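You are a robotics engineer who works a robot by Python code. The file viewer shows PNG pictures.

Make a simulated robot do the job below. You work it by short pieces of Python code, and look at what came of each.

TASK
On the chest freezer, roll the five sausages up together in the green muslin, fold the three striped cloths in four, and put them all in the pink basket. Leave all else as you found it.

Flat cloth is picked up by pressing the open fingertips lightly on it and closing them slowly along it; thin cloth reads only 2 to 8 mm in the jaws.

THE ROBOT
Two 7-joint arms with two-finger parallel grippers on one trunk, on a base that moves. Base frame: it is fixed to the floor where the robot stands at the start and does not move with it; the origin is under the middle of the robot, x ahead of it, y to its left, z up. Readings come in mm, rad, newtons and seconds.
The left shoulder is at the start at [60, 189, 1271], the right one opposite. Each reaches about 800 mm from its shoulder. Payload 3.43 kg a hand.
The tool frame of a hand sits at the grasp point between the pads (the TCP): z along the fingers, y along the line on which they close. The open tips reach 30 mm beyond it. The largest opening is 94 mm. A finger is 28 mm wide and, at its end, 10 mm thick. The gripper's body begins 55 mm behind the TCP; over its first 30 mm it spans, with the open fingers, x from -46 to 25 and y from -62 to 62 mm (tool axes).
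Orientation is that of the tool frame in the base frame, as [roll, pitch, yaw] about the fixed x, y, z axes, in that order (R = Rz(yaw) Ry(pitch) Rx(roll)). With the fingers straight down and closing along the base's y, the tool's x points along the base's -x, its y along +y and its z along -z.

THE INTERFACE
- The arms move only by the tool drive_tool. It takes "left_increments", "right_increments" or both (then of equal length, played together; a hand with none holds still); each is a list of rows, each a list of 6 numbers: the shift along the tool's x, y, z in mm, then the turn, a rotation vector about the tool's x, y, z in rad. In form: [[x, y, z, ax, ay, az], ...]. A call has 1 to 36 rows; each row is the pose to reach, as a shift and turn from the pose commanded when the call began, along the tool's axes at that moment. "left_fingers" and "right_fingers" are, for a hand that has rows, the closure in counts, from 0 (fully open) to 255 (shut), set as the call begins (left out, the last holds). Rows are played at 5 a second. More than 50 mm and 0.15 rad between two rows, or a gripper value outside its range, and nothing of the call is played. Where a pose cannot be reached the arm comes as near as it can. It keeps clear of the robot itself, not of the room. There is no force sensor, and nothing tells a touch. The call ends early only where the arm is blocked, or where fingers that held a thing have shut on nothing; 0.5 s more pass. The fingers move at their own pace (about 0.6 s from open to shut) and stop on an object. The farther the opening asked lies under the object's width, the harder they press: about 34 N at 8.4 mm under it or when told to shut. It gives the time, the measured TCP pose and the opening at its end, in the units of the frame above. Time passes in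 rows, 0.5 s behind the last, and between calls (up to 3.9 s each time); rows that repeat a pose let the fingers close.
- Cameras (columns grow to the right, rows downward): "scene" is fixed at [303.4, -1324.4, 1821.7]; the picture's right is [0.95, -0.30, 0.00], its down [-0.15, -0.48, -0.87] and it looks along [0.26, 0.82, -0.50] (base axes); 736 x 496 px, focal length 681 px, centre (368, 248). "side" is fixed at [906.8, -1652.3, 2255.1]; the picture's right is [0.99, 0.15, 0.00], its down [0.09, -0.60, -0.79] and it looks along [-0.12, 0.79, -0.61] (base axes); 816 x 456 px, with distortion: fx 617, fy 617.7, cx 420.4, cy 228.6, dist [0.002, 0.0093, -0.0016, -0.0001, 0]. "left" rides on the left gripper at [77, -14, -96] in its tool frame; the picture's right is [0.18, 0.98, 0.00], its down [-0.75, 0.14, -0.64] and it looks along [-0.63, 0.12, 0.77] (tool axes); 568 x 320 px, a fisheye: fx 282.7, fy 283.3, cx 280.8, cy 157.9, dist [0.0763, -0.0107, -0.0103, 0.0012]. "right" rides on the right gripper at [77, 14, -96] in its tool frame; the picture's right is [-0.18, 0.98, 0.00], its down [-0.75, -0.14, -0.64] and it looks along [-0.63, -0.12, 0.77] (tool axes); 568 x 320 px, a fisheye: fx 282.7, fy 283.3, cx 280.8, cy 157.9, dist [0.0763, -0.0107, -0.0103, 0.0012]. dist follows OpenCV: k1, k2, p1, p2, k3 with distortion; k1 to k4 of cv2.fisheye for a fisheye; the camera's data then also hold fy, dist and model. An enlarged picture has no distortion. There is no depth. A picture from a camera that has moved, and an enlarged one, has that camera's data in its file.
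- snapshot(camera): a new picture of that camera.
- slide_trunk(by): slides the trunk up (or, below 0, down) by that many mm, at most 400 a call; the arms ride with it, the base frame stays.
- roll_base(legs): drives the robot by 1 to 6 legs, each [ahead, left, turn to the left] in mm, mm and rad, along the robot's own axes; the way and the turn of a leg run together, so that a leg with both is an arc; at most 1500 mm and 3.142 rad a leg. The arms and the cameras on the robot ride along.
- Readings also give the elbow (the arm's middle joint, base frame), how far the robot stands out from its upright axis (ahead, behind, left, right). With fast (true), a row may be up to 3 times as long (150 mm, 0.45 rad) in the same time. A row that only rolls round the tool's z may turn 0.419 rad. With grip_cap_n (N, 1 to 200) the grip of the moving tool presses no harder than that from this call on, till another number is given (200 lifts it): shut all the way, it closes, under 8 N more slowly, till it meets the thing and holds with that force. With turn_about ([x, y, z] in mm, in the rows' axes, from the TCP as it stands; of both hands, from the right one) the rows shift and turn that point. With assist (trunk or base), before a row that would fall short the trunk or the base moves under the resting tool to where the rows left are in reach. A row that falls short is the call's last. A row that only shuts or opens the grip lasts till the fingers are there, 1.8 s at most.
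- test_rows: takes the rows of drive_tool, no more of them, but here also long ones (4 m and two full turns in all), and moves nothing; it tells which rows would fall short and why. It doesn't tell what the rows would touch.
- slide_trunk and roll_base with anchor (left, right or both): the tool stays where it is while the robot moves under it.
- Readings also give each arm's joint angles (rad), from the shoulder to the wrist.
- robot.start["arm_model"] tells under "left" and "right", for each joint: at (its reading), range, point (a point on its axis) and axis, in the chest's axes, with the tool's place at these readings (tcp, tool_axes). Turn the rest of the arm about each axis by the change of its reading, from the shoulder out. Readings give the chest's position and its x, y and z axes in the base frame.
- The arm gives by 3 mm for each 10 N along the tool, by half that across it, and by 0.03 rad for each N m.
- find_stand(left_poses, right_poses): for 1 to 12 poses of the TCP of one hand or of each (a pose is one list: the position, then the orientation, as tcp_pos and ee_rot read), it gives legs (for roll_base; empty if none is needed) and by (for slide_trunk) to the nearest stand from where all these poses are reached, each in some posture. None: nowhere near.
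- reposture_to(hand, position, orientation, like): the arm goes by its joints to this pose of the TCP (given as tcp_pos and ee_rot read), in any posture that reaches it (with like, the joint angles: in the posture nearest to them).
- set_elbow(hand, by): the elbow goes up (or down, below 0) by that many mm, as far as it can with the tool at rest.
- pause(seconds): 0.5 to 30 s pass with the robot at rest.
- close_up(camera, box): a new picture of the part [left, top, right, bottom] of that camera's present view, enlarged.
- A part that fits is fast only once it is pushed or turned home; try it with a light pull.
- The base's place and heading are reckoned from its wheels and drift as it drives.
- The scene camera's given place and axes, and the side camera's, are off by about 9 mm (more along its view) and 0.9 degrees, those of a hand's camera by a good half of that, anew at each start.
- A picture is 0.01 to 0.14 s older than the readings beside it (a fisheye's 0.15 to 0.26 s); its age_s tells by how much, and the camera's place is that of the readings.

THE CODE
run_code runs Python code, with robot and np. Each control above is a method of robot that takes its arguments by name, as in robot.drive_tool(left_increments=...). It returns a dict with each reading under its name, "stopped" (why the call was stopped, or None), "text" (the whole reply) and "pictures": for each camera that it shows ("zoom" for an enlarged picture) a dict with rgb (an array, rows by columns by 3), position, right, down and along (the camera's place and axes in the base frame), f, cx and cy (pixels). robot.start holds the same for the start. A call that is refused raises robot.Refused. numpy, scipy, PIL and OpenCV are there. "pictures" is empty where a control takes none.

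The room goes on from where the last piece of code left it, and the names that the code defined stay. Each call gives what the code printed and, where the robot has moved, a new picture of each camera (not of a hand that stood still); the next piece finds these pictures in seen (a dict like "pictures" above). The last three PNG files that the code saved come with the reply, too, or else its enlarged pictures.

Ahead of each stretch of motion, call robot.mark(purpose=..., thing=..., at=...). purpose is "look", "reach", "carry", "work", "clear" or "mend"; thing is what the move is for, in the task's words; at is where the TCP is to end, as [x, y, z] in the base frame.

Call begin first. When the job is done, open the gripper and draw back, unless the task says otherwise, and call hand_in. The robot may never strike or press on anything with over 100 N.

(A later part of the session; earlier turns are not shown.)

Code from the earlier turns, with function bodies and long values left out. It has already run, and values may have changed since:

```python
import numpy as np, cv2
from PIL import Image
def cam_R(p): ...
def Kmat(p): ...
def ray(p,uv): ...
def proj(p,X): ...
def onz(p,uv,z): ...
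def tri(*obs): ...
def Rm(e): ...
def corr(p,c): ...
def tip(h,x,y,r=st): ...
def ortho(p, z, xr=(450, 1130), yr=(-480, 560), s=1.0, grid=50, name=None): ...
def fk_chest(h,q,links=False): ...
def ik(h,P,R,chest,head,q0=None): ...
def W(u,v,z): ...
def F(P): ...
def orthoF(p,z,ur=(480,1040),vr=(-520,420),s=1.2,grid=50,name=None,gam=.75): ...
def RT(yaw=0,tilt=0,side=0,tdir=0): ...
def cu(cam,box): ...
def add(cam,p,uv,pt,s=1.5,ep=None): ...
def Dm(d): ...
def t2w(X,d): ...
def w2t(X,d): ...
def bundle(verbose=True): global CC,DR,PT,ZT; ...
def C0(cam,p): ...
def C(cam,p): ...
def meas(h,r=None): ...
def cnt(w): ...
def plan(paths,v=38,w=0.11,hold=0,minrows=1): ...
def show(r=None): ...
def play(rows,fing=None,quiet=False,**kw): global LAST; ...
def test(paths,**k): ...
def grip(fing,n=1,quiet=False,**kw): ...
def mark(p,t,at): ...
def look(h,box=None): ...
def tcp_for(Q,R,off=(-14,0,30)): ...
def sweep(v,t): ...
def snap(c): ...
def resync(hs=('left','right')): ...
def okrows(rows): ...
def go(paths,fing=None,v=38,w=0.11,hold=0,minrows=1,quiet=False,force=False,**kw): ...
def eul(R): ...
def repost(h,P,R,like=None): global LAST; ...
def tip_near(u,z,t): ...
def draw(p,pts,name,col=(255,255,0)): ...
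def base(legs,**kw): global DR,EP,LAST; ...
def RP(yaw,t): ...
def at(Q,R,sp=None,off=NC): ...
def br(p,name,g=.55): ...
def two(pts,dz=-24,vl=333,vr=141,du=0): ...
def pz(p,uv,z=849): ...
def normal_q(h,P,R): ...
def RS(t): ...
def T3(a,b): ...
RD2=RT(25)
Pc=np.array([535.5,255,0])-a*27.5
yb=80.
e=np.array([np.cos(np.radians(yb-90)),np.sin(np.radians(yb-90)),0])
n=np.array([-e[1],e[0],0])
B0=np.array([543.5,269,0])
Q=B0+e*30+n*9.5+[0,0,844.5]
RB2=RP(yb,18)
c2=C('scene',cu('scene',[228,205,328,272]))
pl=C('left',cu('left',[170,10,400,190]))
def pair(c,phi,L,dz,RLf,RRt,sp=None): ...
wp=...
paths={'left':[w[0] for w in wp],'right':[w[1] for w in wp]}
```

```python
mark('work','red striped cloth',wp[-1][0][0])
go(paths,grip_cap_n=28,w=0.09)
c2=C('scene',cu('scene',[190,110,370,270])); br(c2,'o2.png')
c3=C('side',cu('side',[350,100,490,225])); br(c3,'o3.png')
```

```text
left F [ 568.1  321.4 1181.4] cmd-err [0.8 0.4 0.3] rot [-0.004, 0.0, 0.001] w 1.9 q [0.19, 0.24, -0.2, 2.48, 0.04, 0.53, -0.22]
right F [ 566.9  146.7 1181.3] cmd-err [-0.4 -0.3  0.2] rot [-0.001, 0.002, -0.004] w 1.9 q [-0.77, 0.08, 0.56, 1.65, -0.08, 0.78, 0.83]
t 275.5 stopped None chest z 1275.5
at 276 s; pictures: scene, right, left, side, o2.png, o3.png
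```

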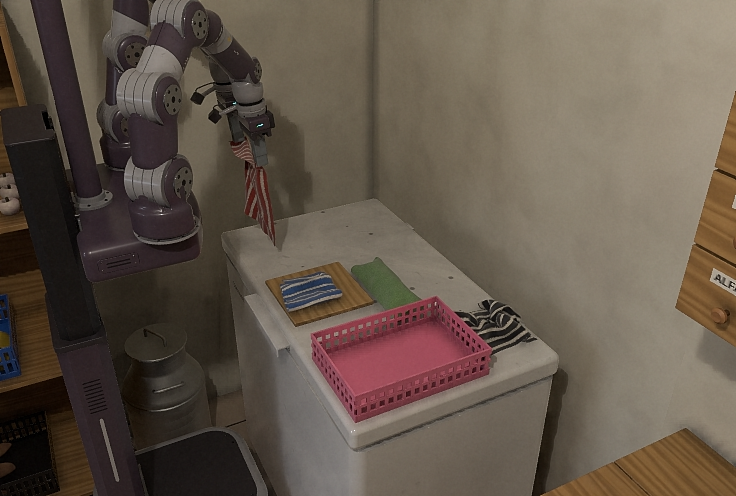

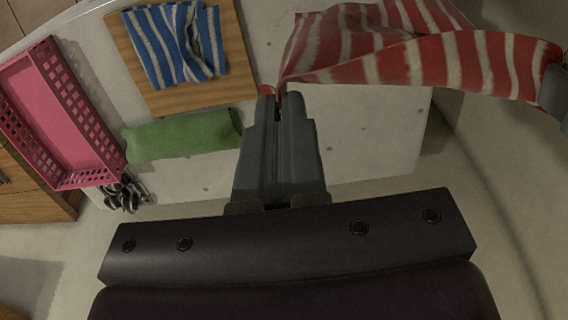

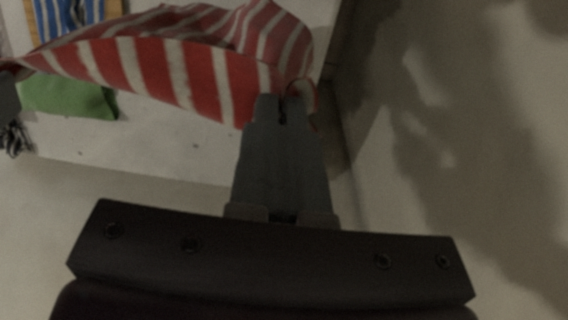

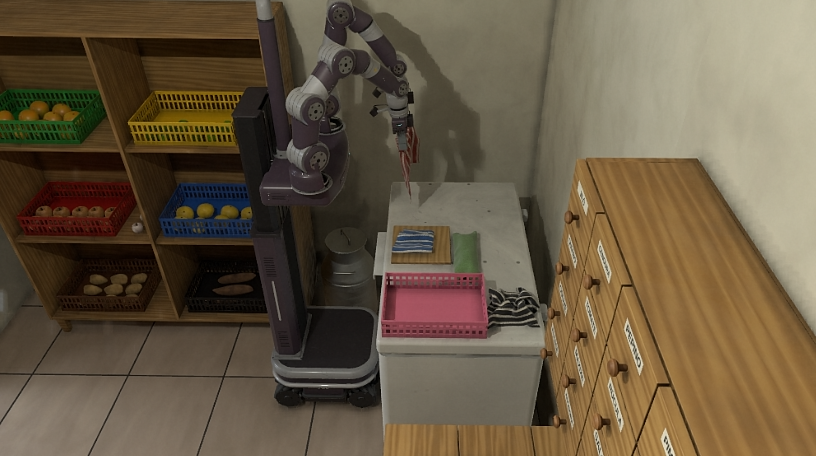

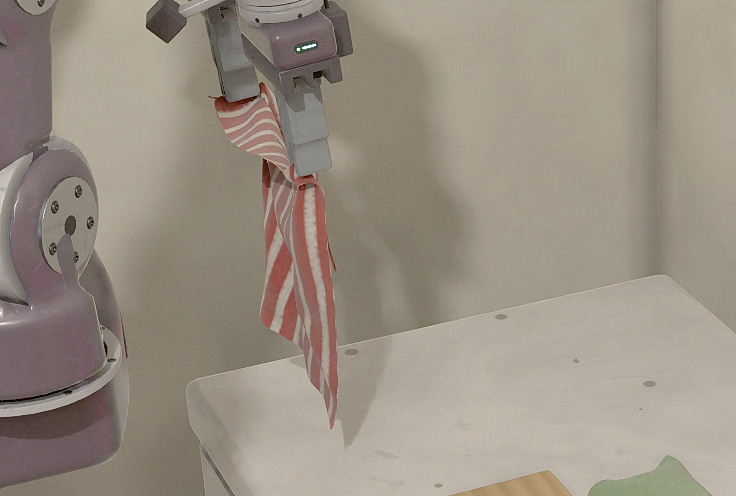

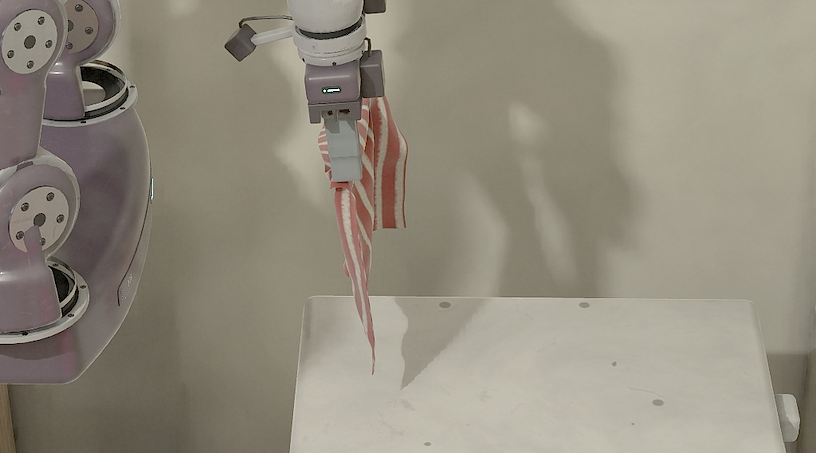

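```python
c2=C('scene',cu('scene',[200,130,320,255])); br(c2,'o2.png')
c3=C('side',cu('side',[370,115,460,205])); br(c3,'o3.png')
pl=C('left',cu('left',[60,0,360,170])); br(pl,'o1.png')
```

```text
at 277 s; pictures: o2.png, o3.png, o1.png
```

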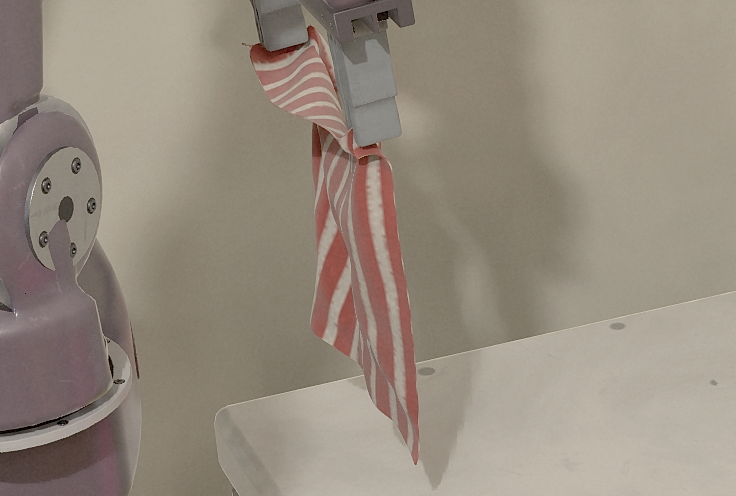

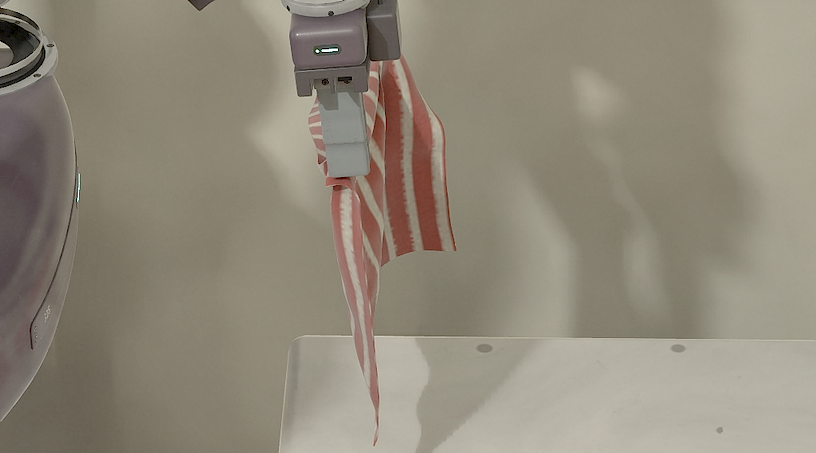

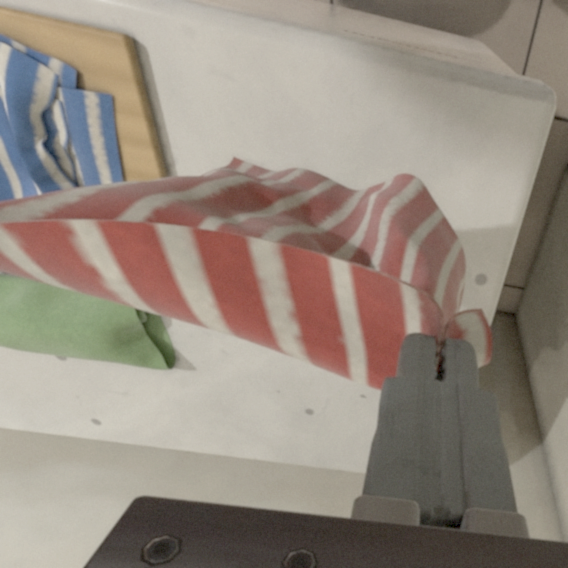

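```python
print('D',T3((c2,(416,464)),(c3,(376,446))),T3((c2,(416,464)),(pl,(235,159))))
print('bend',T3((c2,(313,331)),(pl,(405,175))))
for uv in [(235,159),(275,170),(300,170),(360,192),(405,175),(445,215),(463,255)]:
    print(uv,pz(pl,uv,900))
for z in (890,900,910,920): print('C',z,pz(c3,(456,250),z),pz(c3,(410,252),z),pz(c3,(382,267),z))
pr=C('right',cu('right',[250,0,568,130])); br(pr,'o1.png')
print(F(onz(c3,(376,446),900)))
```

```text
D (array([585.8, 168.5, 897.7]), [0.4, 0.4]) (array([585.6, 163.2, 901.8]), [1.6, 1.6])
bend (array([561.2, 294.7, 946.7]), [1.8, 1.8])
(235, 159) [587.7 162.1 900. ]
(275, 170) [589.7 191.9 900. ]
(300, 170) [586.2 211.2 900. ]
(360, 192) [593.1 257.9 900. ]
(405, 175) [574.7 292.  900. ]
(445, 215) [597.5 328.1 900. ]
(463, 255) [626.9 349.9 900. ]
C 890 [643.6 462.1 890. ] [605.4 458.4 890. ] [582.8 434.7 890. ]
C 900 [643.8 445.9 900. ] [605.8 442.2 900. ] [583.4 418.6 900. ]
C 910 [643.9 429.6 910. ] [606.2 426.  910. ] [584.  402.6 910. ]
C 920 [644.  413.4 920. ] [606.6 409.8 920. ] [584.5 386.6 920. ]
[586.1 164.6 900. ]
at 277 s; pictures: o1.png
```

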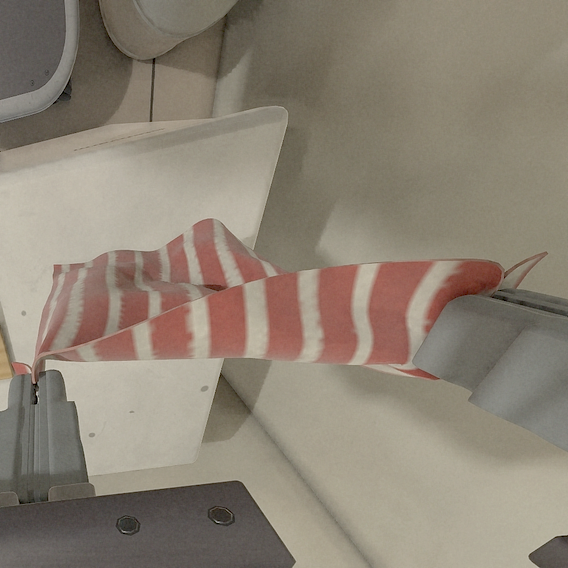

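```python
wl=at(np.array([556,321,1082.]),RP(0,0),22); wr=at(np.array([572,147,1122.]),RP(0,5),22)
mark('work','red striped cloth',wl[0])
go({'left':[wl],'right':[wr]})
c2=C('scene',cu('scene',[200,140,320,265])); br(c2,'o2.png')
c3=C('side',cu('side',[370,125,460,215])); br(c3,'o3.png')
pr=C('right',cu('right',[250,0,568,130])); br(pr,'o1.png')
```

```text
left F [ 570.   321.5 1112. ] cmd-err [-0.   0.5  0. ] rot [-0.0, -0.0, 0.0] w 1.9 q [0.18, 0.44, -0.1, 2.43, -0.0, 0.37, -0.17]
right F [ 583.5  146.5 1154.2] cmd-err [ 0.1 -0.5  1.1] rot [0.002, 0.001, 0.003] w 1.9 q [-0.74, 0.16, 0.59, 1.61, -0.09, 0.72, 0.8]
t 279.0 stopped None chest z 1275.5
at 280 s; pictures: scene, right, left, side, o2.png, o3.png, o1.png
```

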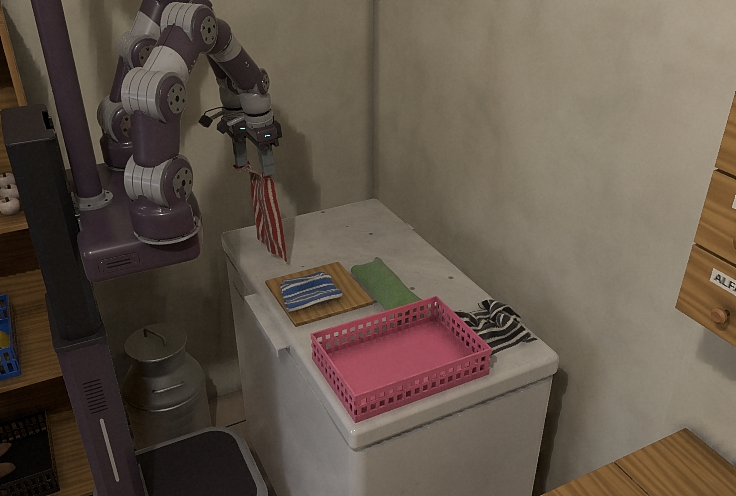

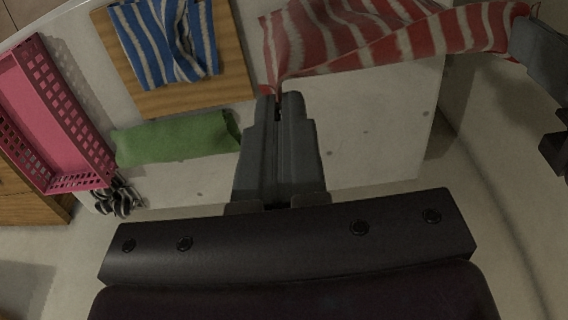

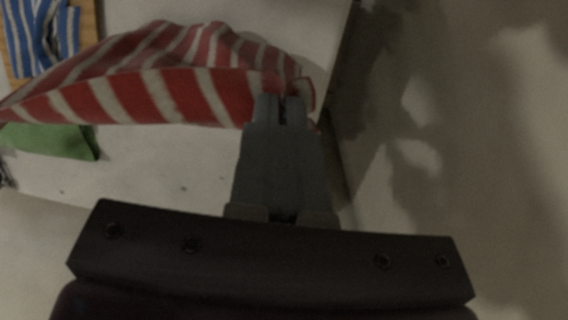

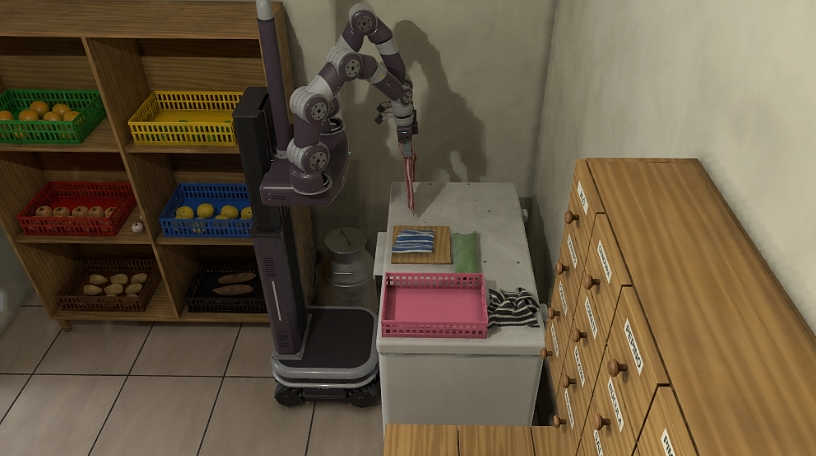

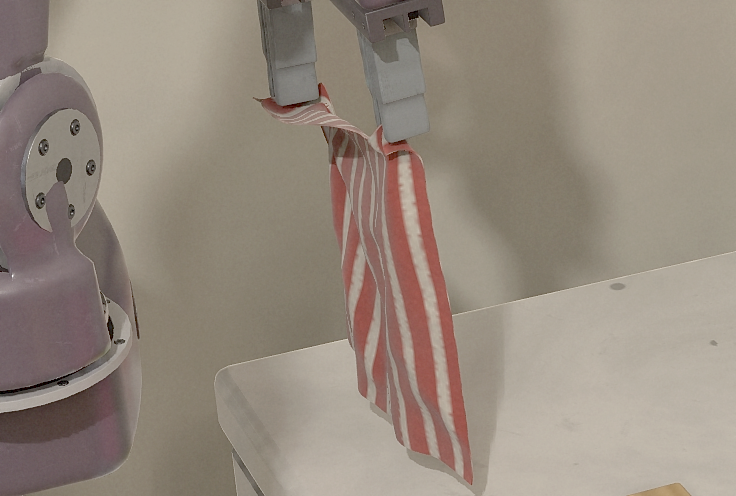

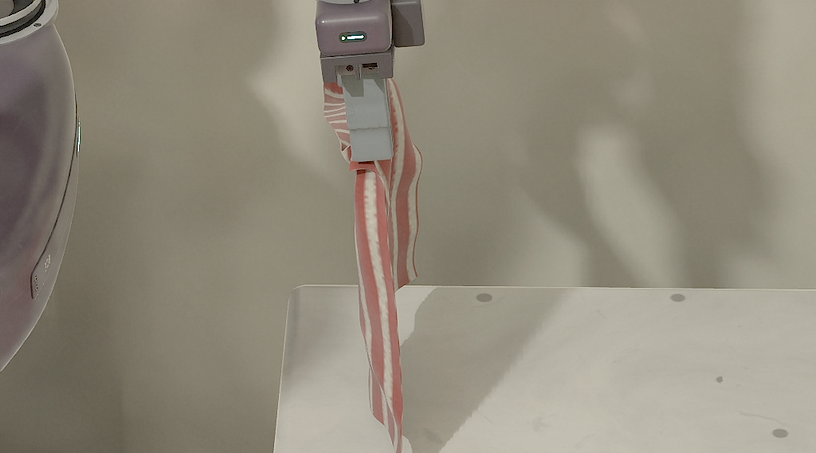

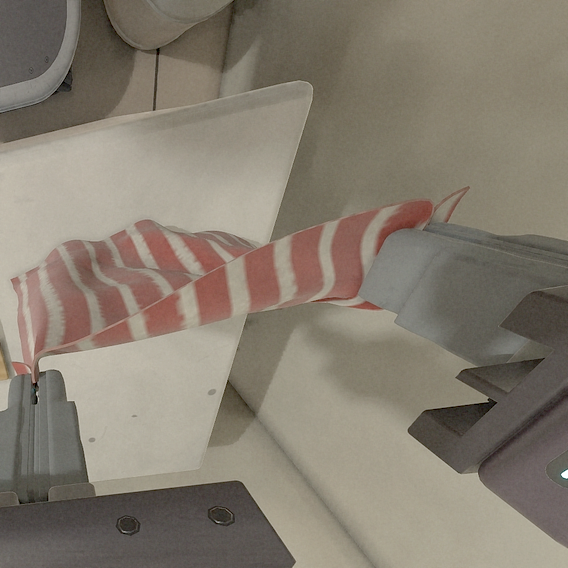

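```python
print('D',T3((c2,(471,484)),(pr,(11,279))))
print('b1',T3((c2,(408,449)),(pr,(68,241))))
print('b2',T3((c2,(362,396)),(pr,(143,220))))
pl=C('left',cu('left',[60,0,360,170])); br(pl,'o1.png')
for z in (860,870,880,890): print('C',z,pz(c3,(417,278),z))
print(meas('left'),meas('right'))
```

```text
D (array([603.4, 117.8, 873.6]), [0.7, 0.7])
b1 (array([580.8, 183. , 871.5]), [2.3, 2.3])
b2 (array([574.2, 256.4, 877.6]), [1.8, 1.8])
C 860 [612.6 388.2 860. ]
C 870 [612.9 372.9 870. ]
C 880 [613.2 357.5 880. ]
C 890 [613.6 342.2 890. ]
(array([ 518.3,  399.5, 1112. ]), array([[-1. , -0.1,  0. ],
       [-0.1,  1. , -0. ],
       [-0. , -0. , -1. ]])) (array([ 556.6,  228.2, 1154.2]), array([[-1. , -0.1,  0.1],
       [-0.1,  1. ,  0. ],
       [-0.1,  0. , -1. ]]))
at 280 s; pictures: o1.png
```

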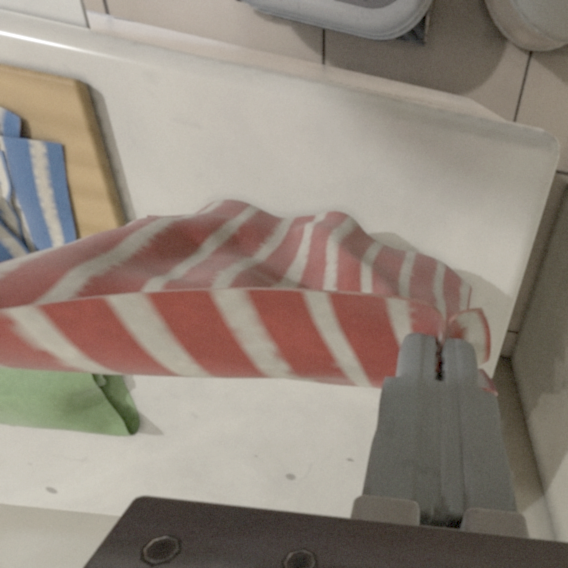

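```python
Lp=[(564,1058,0),(600,1036,3),(652,992,7),(700,950,10)]; Rp_=[(580,1098,5),(616,1076,8),(668,1032,14),(716,988,20)]
paths={'left':[at(np.array([u,321,z]),RP(0,t),22) for u,z,t in Lp],'right':[at(np.array([u,147,z]),RP(0,t),22) for u,z,t in Rp_]}
mark('work','red striped cloth',paths['left'][-1][0])
go(paths)
c2=C('scene',cu('scene',[235,180,375,275])); br(c2,'o2.png')
c3=C('side',cu('side',[385,165,485,230])); br(c3,'o3.png')
orthoF(c3,850,ur=(540,800),vr=(80,400),s=3,grid=20,name='o1.png')
```

```text
left F [709.1 321.3 981.8] cmd-err [ 0.5  0.3 -0.2] rot [-0.004, 0.006, 0.003] w 1.9 q [0.13, 0.95, -0.02, 1.93, 0.2, 0.12, -0.32]
right F [ 719.   146.7 1022. ] cmd-err [ 0.1 -0.3  1. ] rot [0.002, 0.005, -0.003] w 1.9 q [-0.61, 0.6, 0.7, 1.21, -0.53, 0.39, 1.09]
t 282.5 stopped None chest z 1275.4
at 283 s; pictures: scene, right, left, side, o2.png, o3.png, o1.png
```

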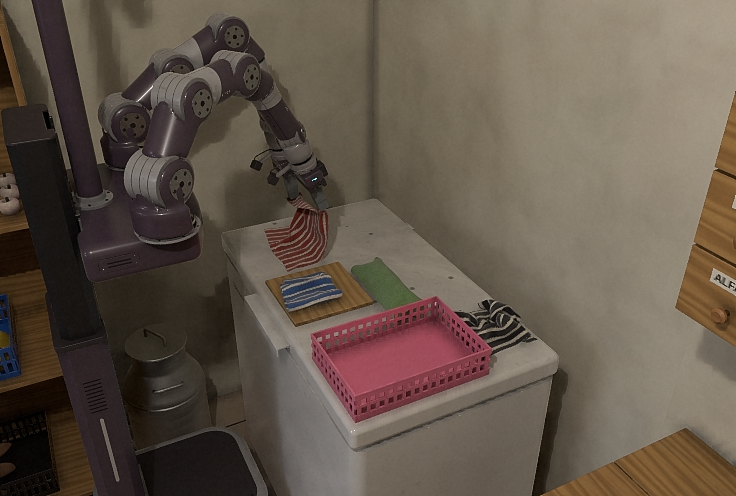

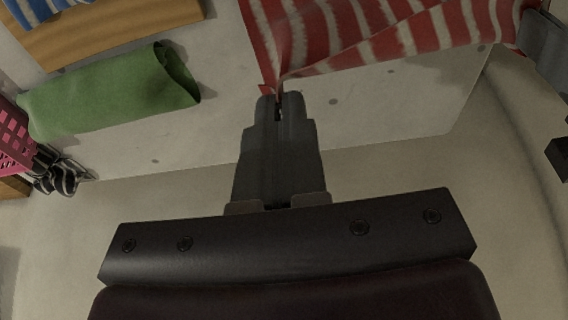

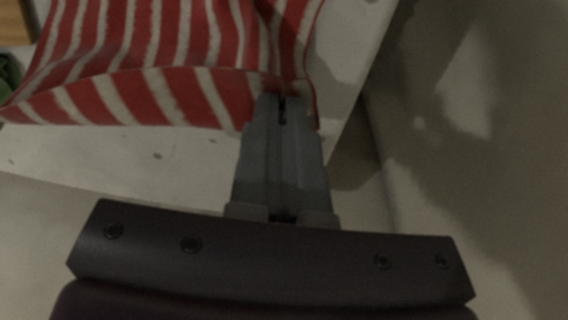

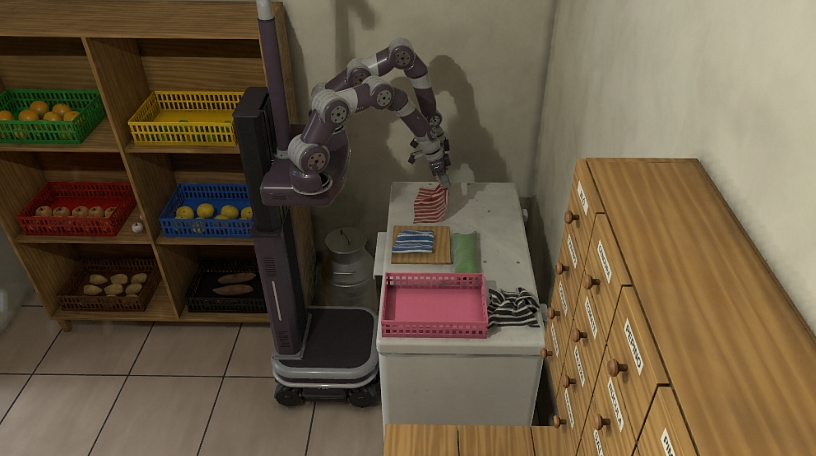

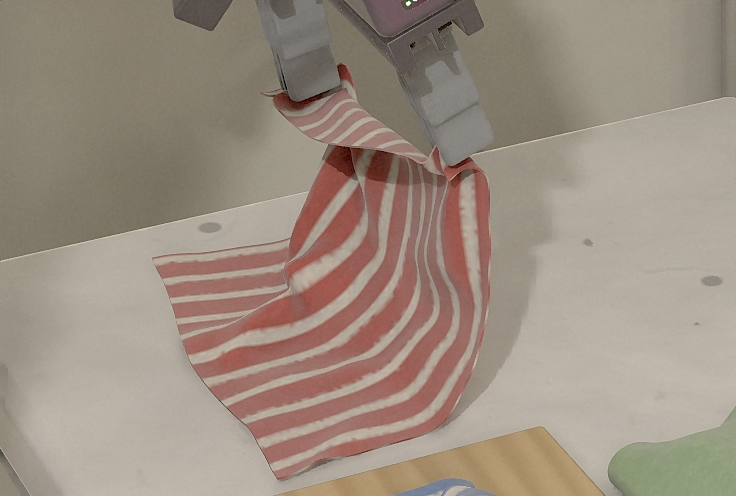

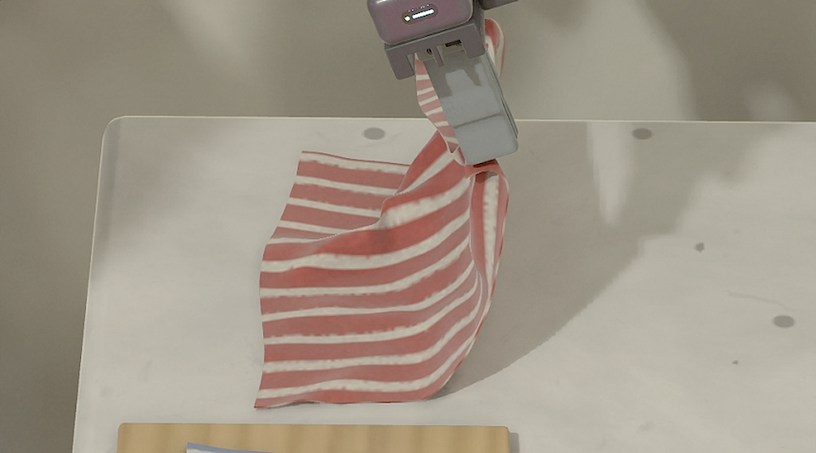

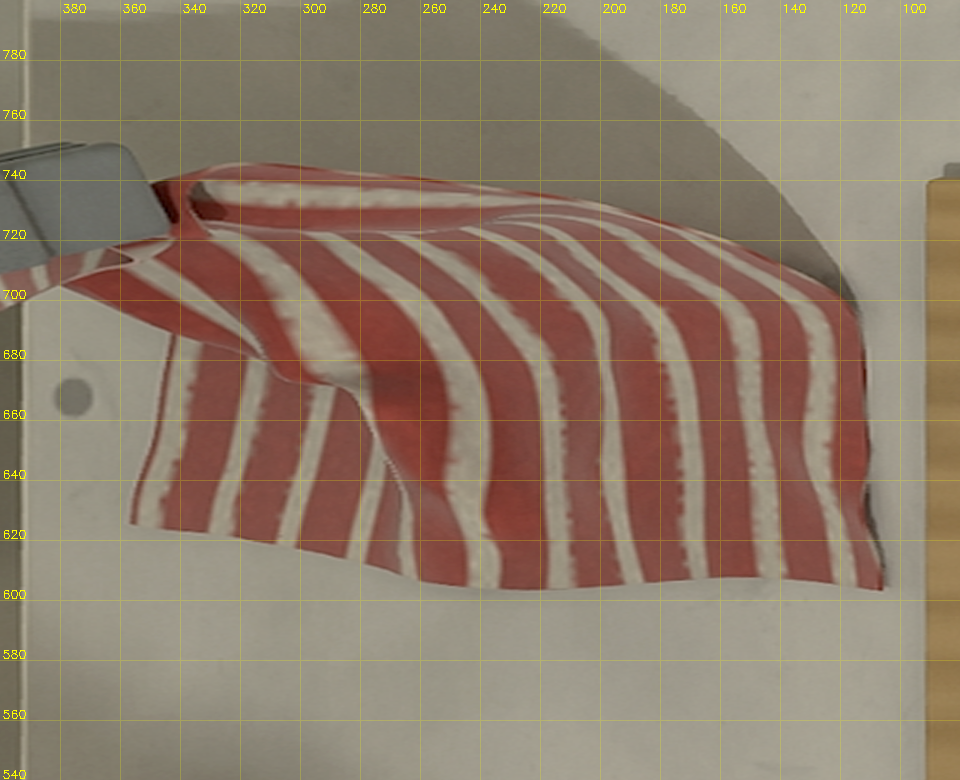

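```python
Lp=[(697,319,918,12),(672,317,888,14),(636,316,866,14)]; Rp_=[(706,145,945,18),(670,143,900,16),(624,141.5,867,14)]
paths={'left':[at(np.array([u,v_,z]),RP(0,t),20) for u,v_,z,t in Lp],'right':[at(np.array([u,v_,z]),RP(0,t),22) for u,v_,z,t in Rp_]}
mark('work','red striped cloth',paths['left'][-1][0])
go(paths)
c2=C('scene',cu('scene',[245,200,365,281])); br(c2,'o2.png')
c3=C('side',cu('side',[395,175,480,228])); br(c3,'o3.png')
pl=snap('left'); pr=snap('right')
A_=orthoF(pl,852,ur=(560,780),vr=(230,400),s=3,grid=20,name='a.png'); B_=orthoF(pr,852,ur=(560,780),vr=(70,240),s=3,grid=20,name='b.png')
Image.fromarray(np.hstack([np.array(Image.open('a.png')),np.array(Image.open('b.png'))])).save('o1.png')
```

```text
left F [642.4 315.6 898. ] cmd-err [ 0.1 -0.4 -0.5] rot [-0.003, 0.007, 0.001] w 1.9 q [0.15, 0.36, 1.47, 1.03, 0.79, 0.05, -0.92]
right F [630.5 141.6 899.8] cmd-err [0.2 0.1 0.3] rot [0.003, -0.004, -0.001] w 1.9 q [-0.7, 0.68, 1.04, 1.05, -0.75, 0.23, 1.43]
t 284.9 stopped None chest z 1275.2
at 285 s; pictures: scene, right, left, side, a.png, b.png, o1.png
```

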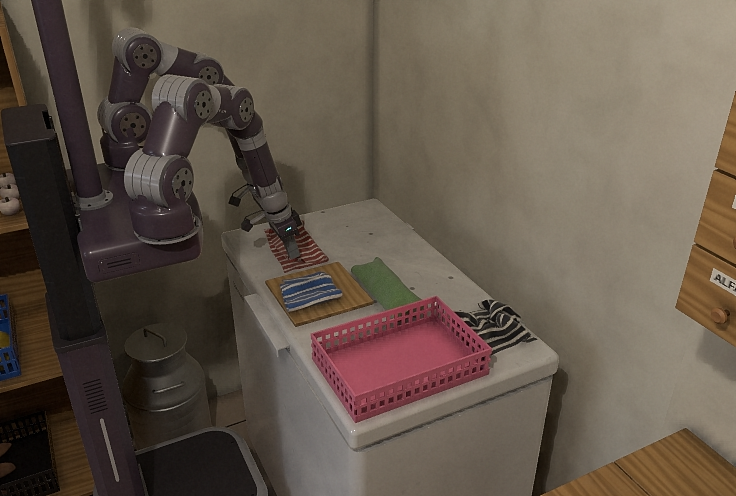

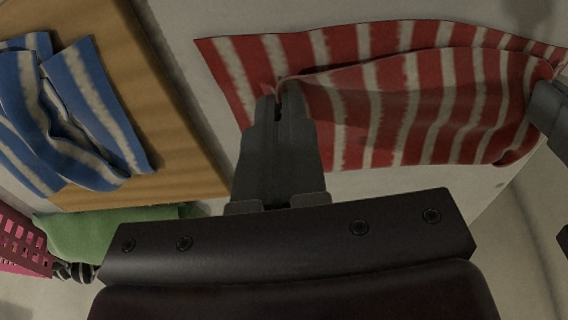

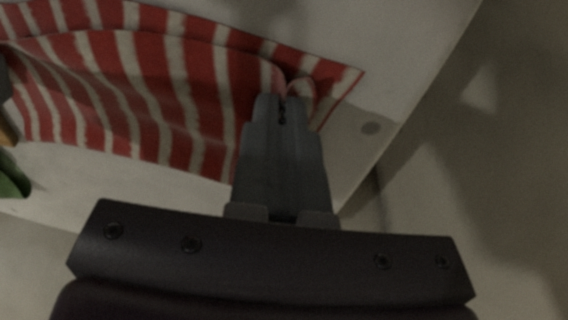

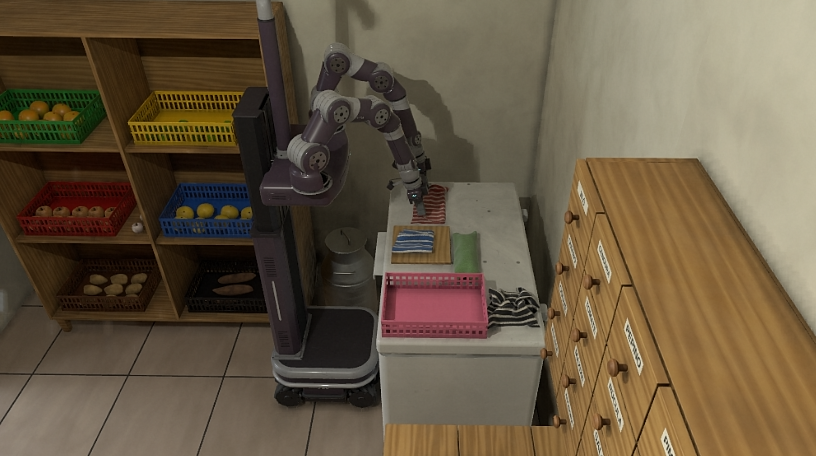

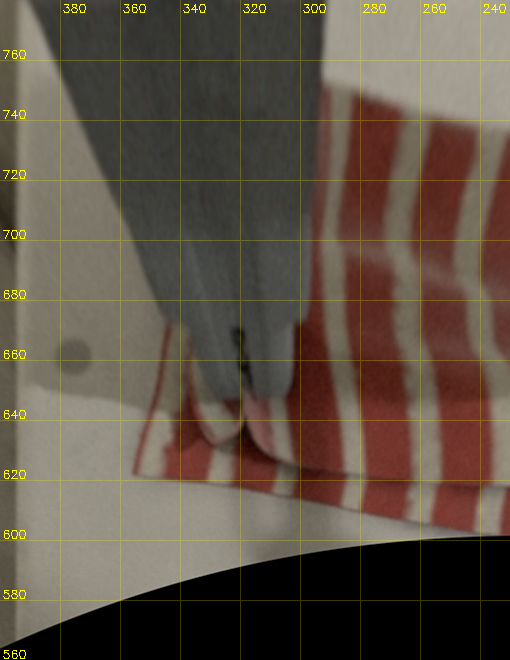

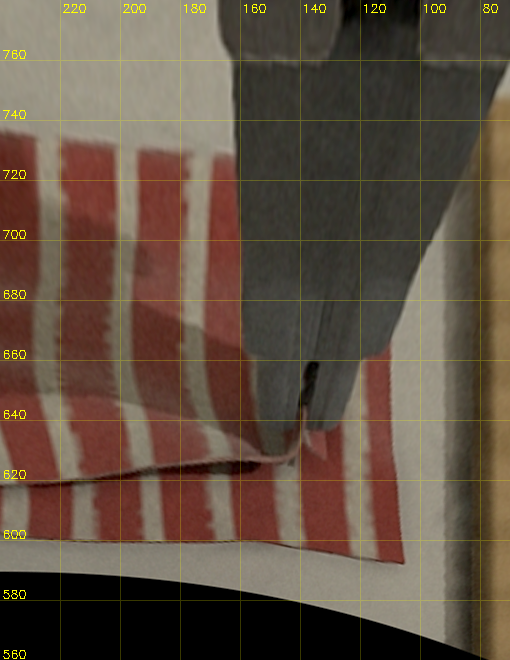

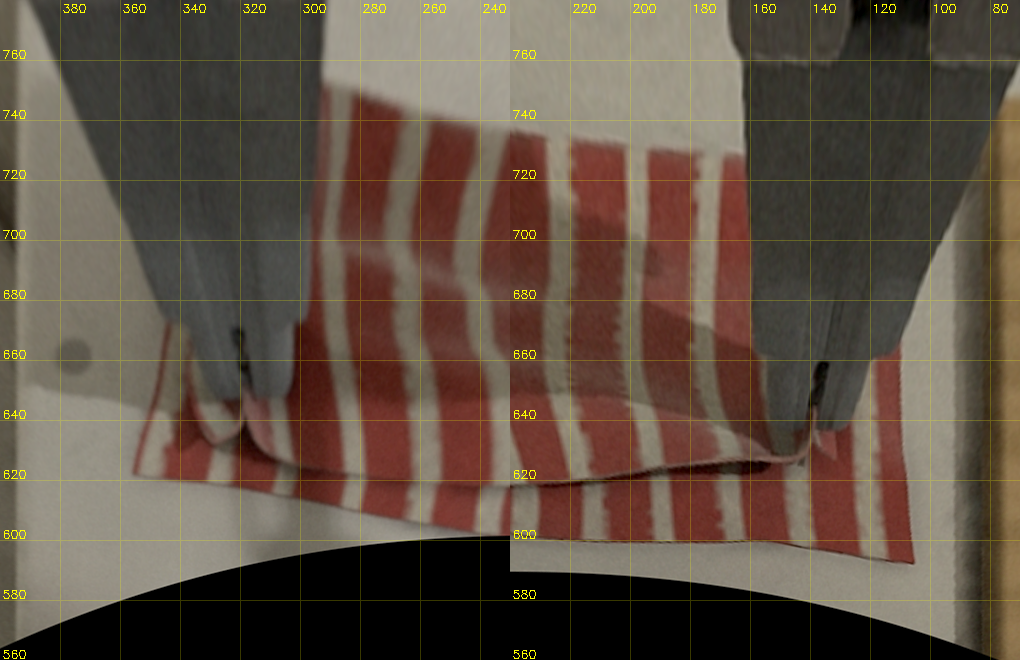

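```python
pL=np.array([629.5,315,853.5]); pR=np.array([606,139,854])
mark('work','red striped cloth',at(pL,RP(0,14))[0])
go({'left':[at(pL,RP(0,14),10)],'right':[at(pR,RP(0,14),10)]},quiet=True)
mark('clear','red striped cloth',at(pL+[0,14,0],RP(0,14))[0])
go({'left':[at(pL+[0,14,0.5],RP(0,14),14)],'right':[at(pR+[0,-14,0.5],RP(0,14),14)]},fing={'left':30,'right':30})
c2=C('scene',cu('scene',[245,200,365,281])); br(c2,'o2.png')
pl=snap('left'); pr=snap('right')
def two_o(z=852,ur=(560,780),vl=(230,400),vr=(70,240),s=3):
    orthoF(pl,z,ur=ur,vr=vl,s=s,grid=20,name='/tmp/a.png'); orthoF(pr,z,ur=ur,vr=vr,s=s,grid=20,name='/tmp/b.png')
    Image.fromarray(np.hstack([np.array(Image.open('/tmp/a.png')),np.array(Image.open('/tmp/b.png'))])).save('o1.png')
two_o()
```

```text
left F [636.1 329.4 886.5] cmd-err [0.3 0.4 0. ] rot [-0.01, 0.0, 0.001] w 29.8 q [0.2, 0.35, 1.59, 0.9, 0.78, 0.08, -0.96]
right F [612.4 125.3 887.5] cmd-err [0.1 0.3 0.5] rot [-0.003, 0.0, -0.0] w 29.8 q [-0.7, 0.62, 1.2, 0.99, -0.85, 0.22, 1.52]
t 287.4 stopped None chest z 1275.2
at 287 s; pictures: scene, right, left, side, a.png, b.png, o1.png
```

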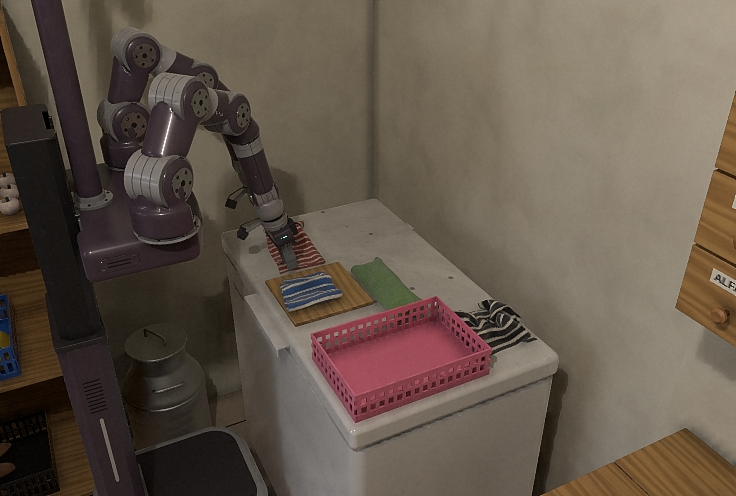

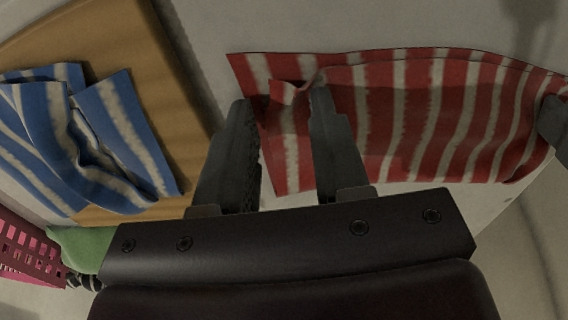

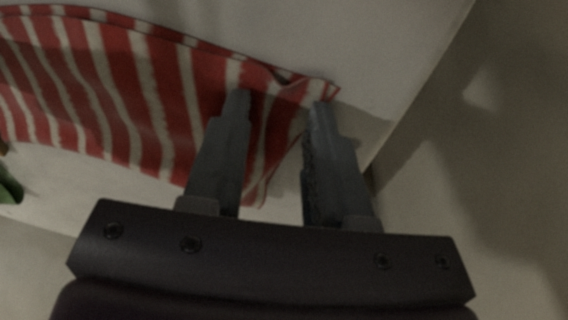

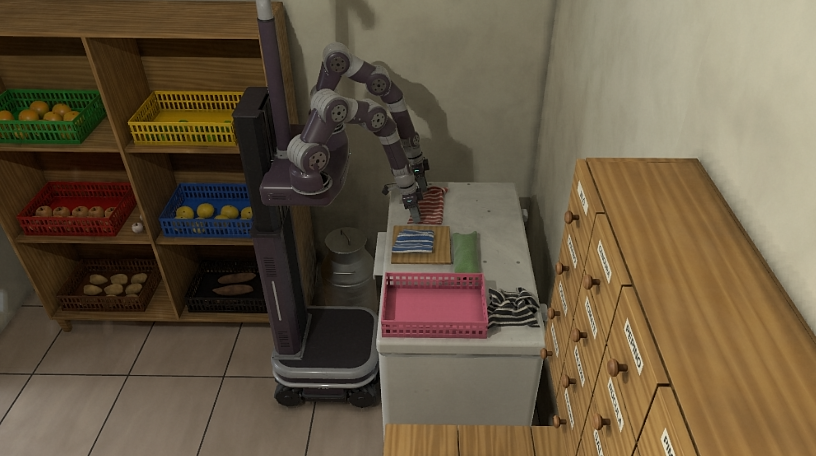

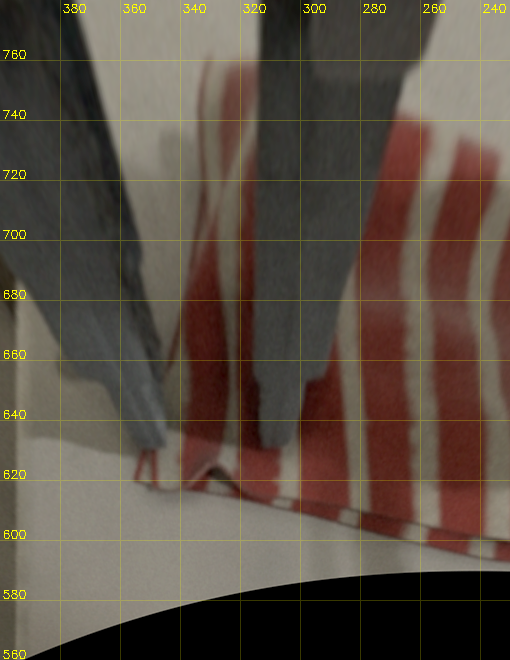

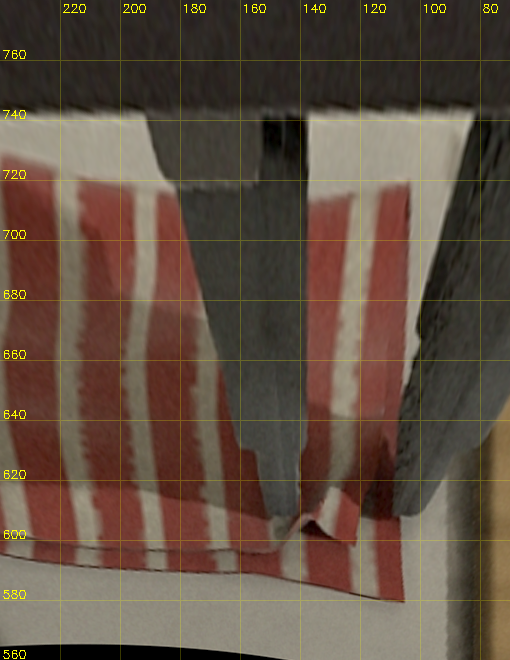

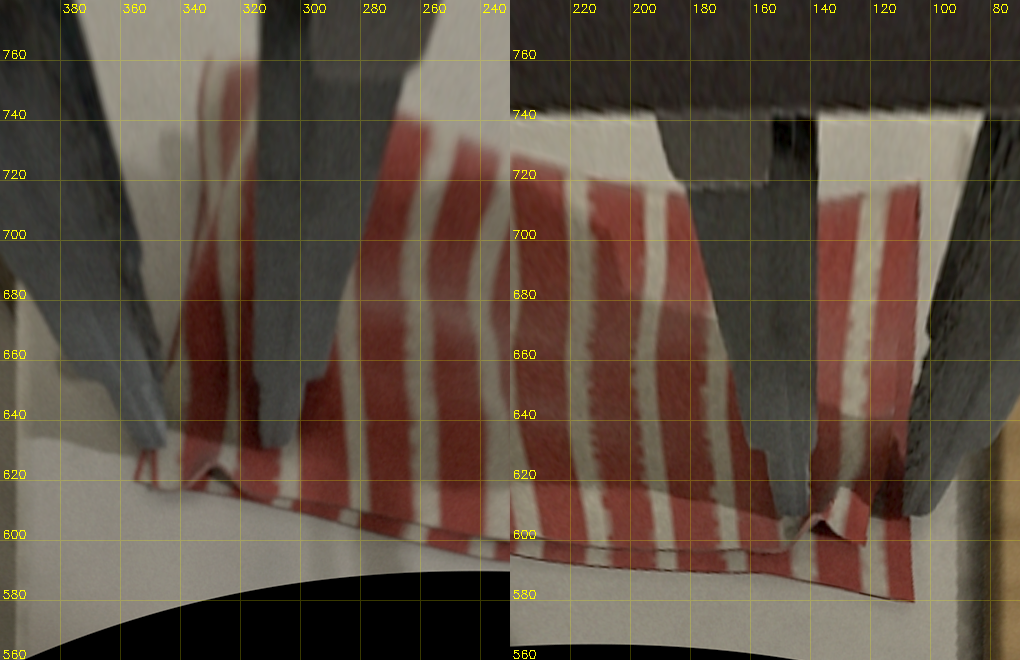

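```python
Q=np.array([652,122,845.]); RE=RP(90,15)
mark('reach','red striped cloth',at(Q,RE)[0])
paths={'left':[at(pL+[0,14,30],RP(0,14),18),at(np.array([600,345,960.]),RP(0,12)),at(np.array([590,350,1040.]),RP(0,10))],
       'right':[at(pR+[0,-14,30],RP(0,14),18),at(np.array([630,122,900.]),RP(45,12)),at(Q+[0,0,35],RE)]}
go(paths,fing={'left':34,'right':38},w=0.13)
c2=C('scene',cu('scene',[245,200,365,281])); br(c2,'o2.png')
c3=C('side',cu('side',[395,175,480,228])); br(c3,'o3.png')
pr=snap('right'); orthoF(pr,851,ur=(560,760),vr=(70,270),s=4,grid=20,name='o1.png')
```

```text
left F [ 599.1  350.7 1071.6] cmd-err [ 0.5  0.7 -0.4] rot [-0.006, -0.001, 0.0] w 33.9 q [0.29, 0.28, 0.47, 2.12, 0.47, 0.12, -0.74]
right F [652.  127.8 913. ] cmd-err [-0.   0.1  0.4] rot [0.002, 0.002, 0.0] w 37.8 q [-0.46, 1.15, 0.07, 1.68, -2.05, -0.27, 0.96]
t 291.2 stopped None chest z 1278.9
at 291 s; pictures: scene, right, left, side, o2.png, o3.png, o1.png
```

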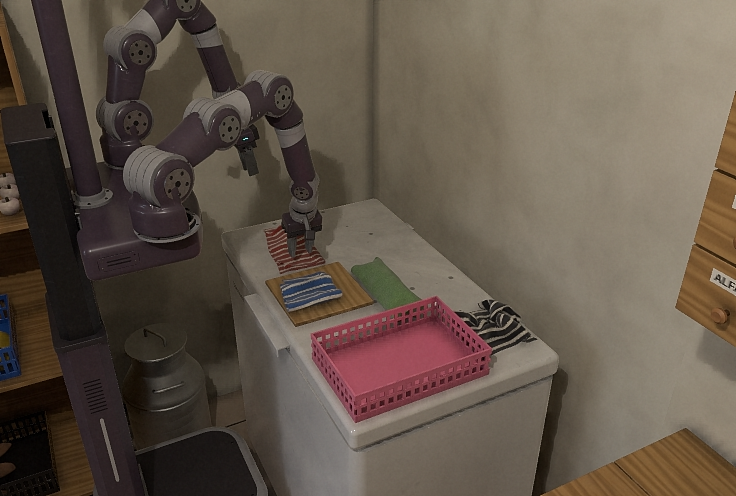

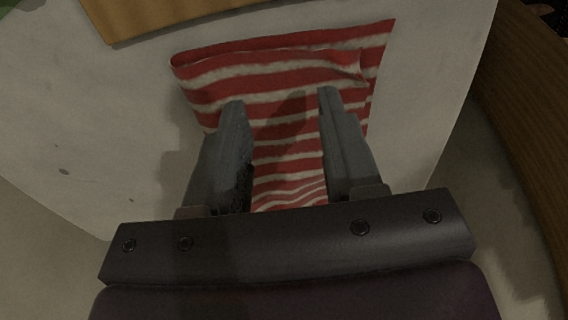

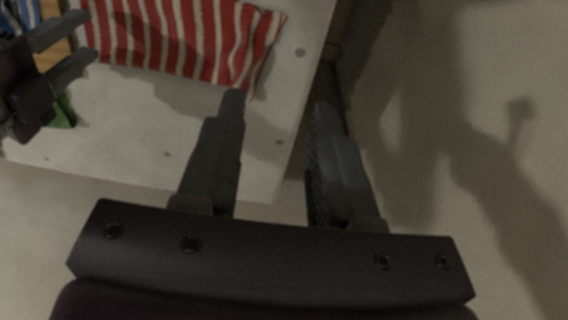

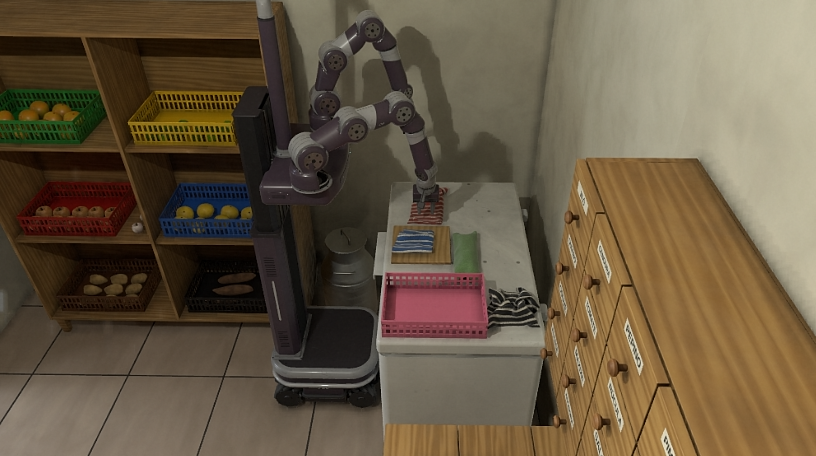

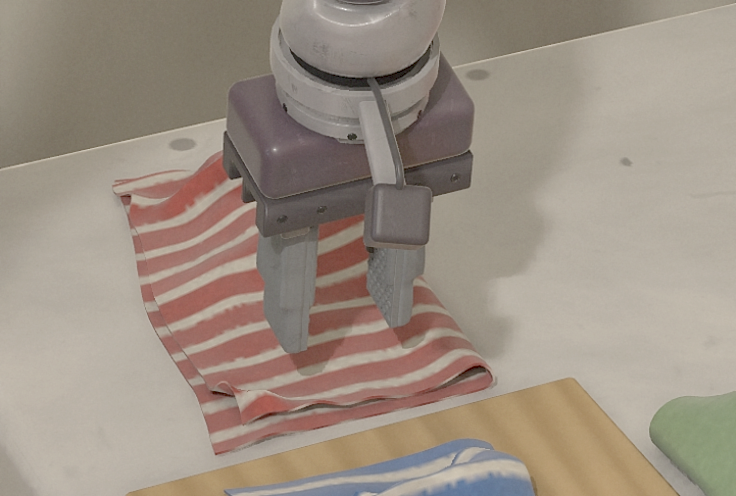

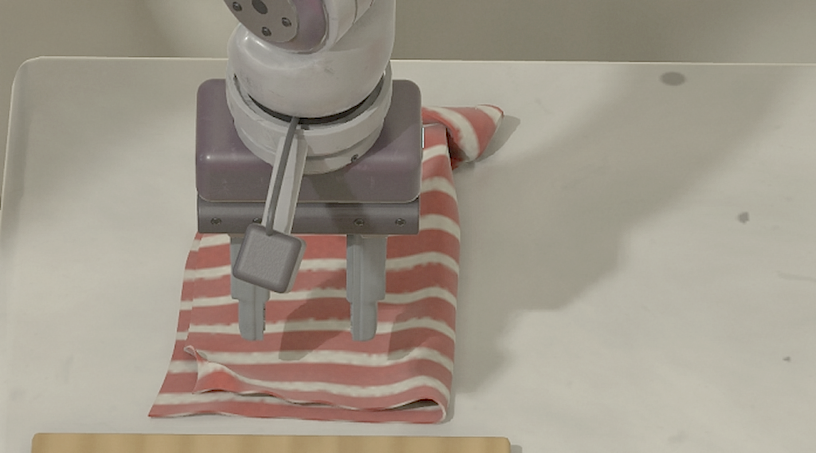

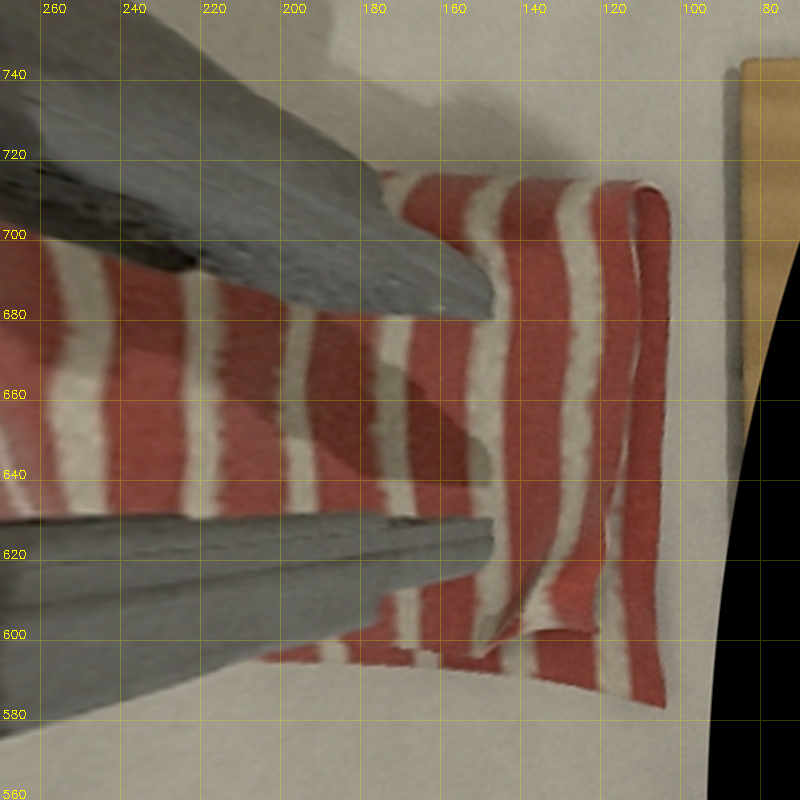

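```python
pl=C('left',cu('left',[90,0,330,130])); br(pl,'o2.png')
orthoF(pl,852,ur=(590,790),vr=(180,380),s=4,grid=20,name='o1.png')
```

```text
at 291 s; pictures: o2.png, o1.png
```

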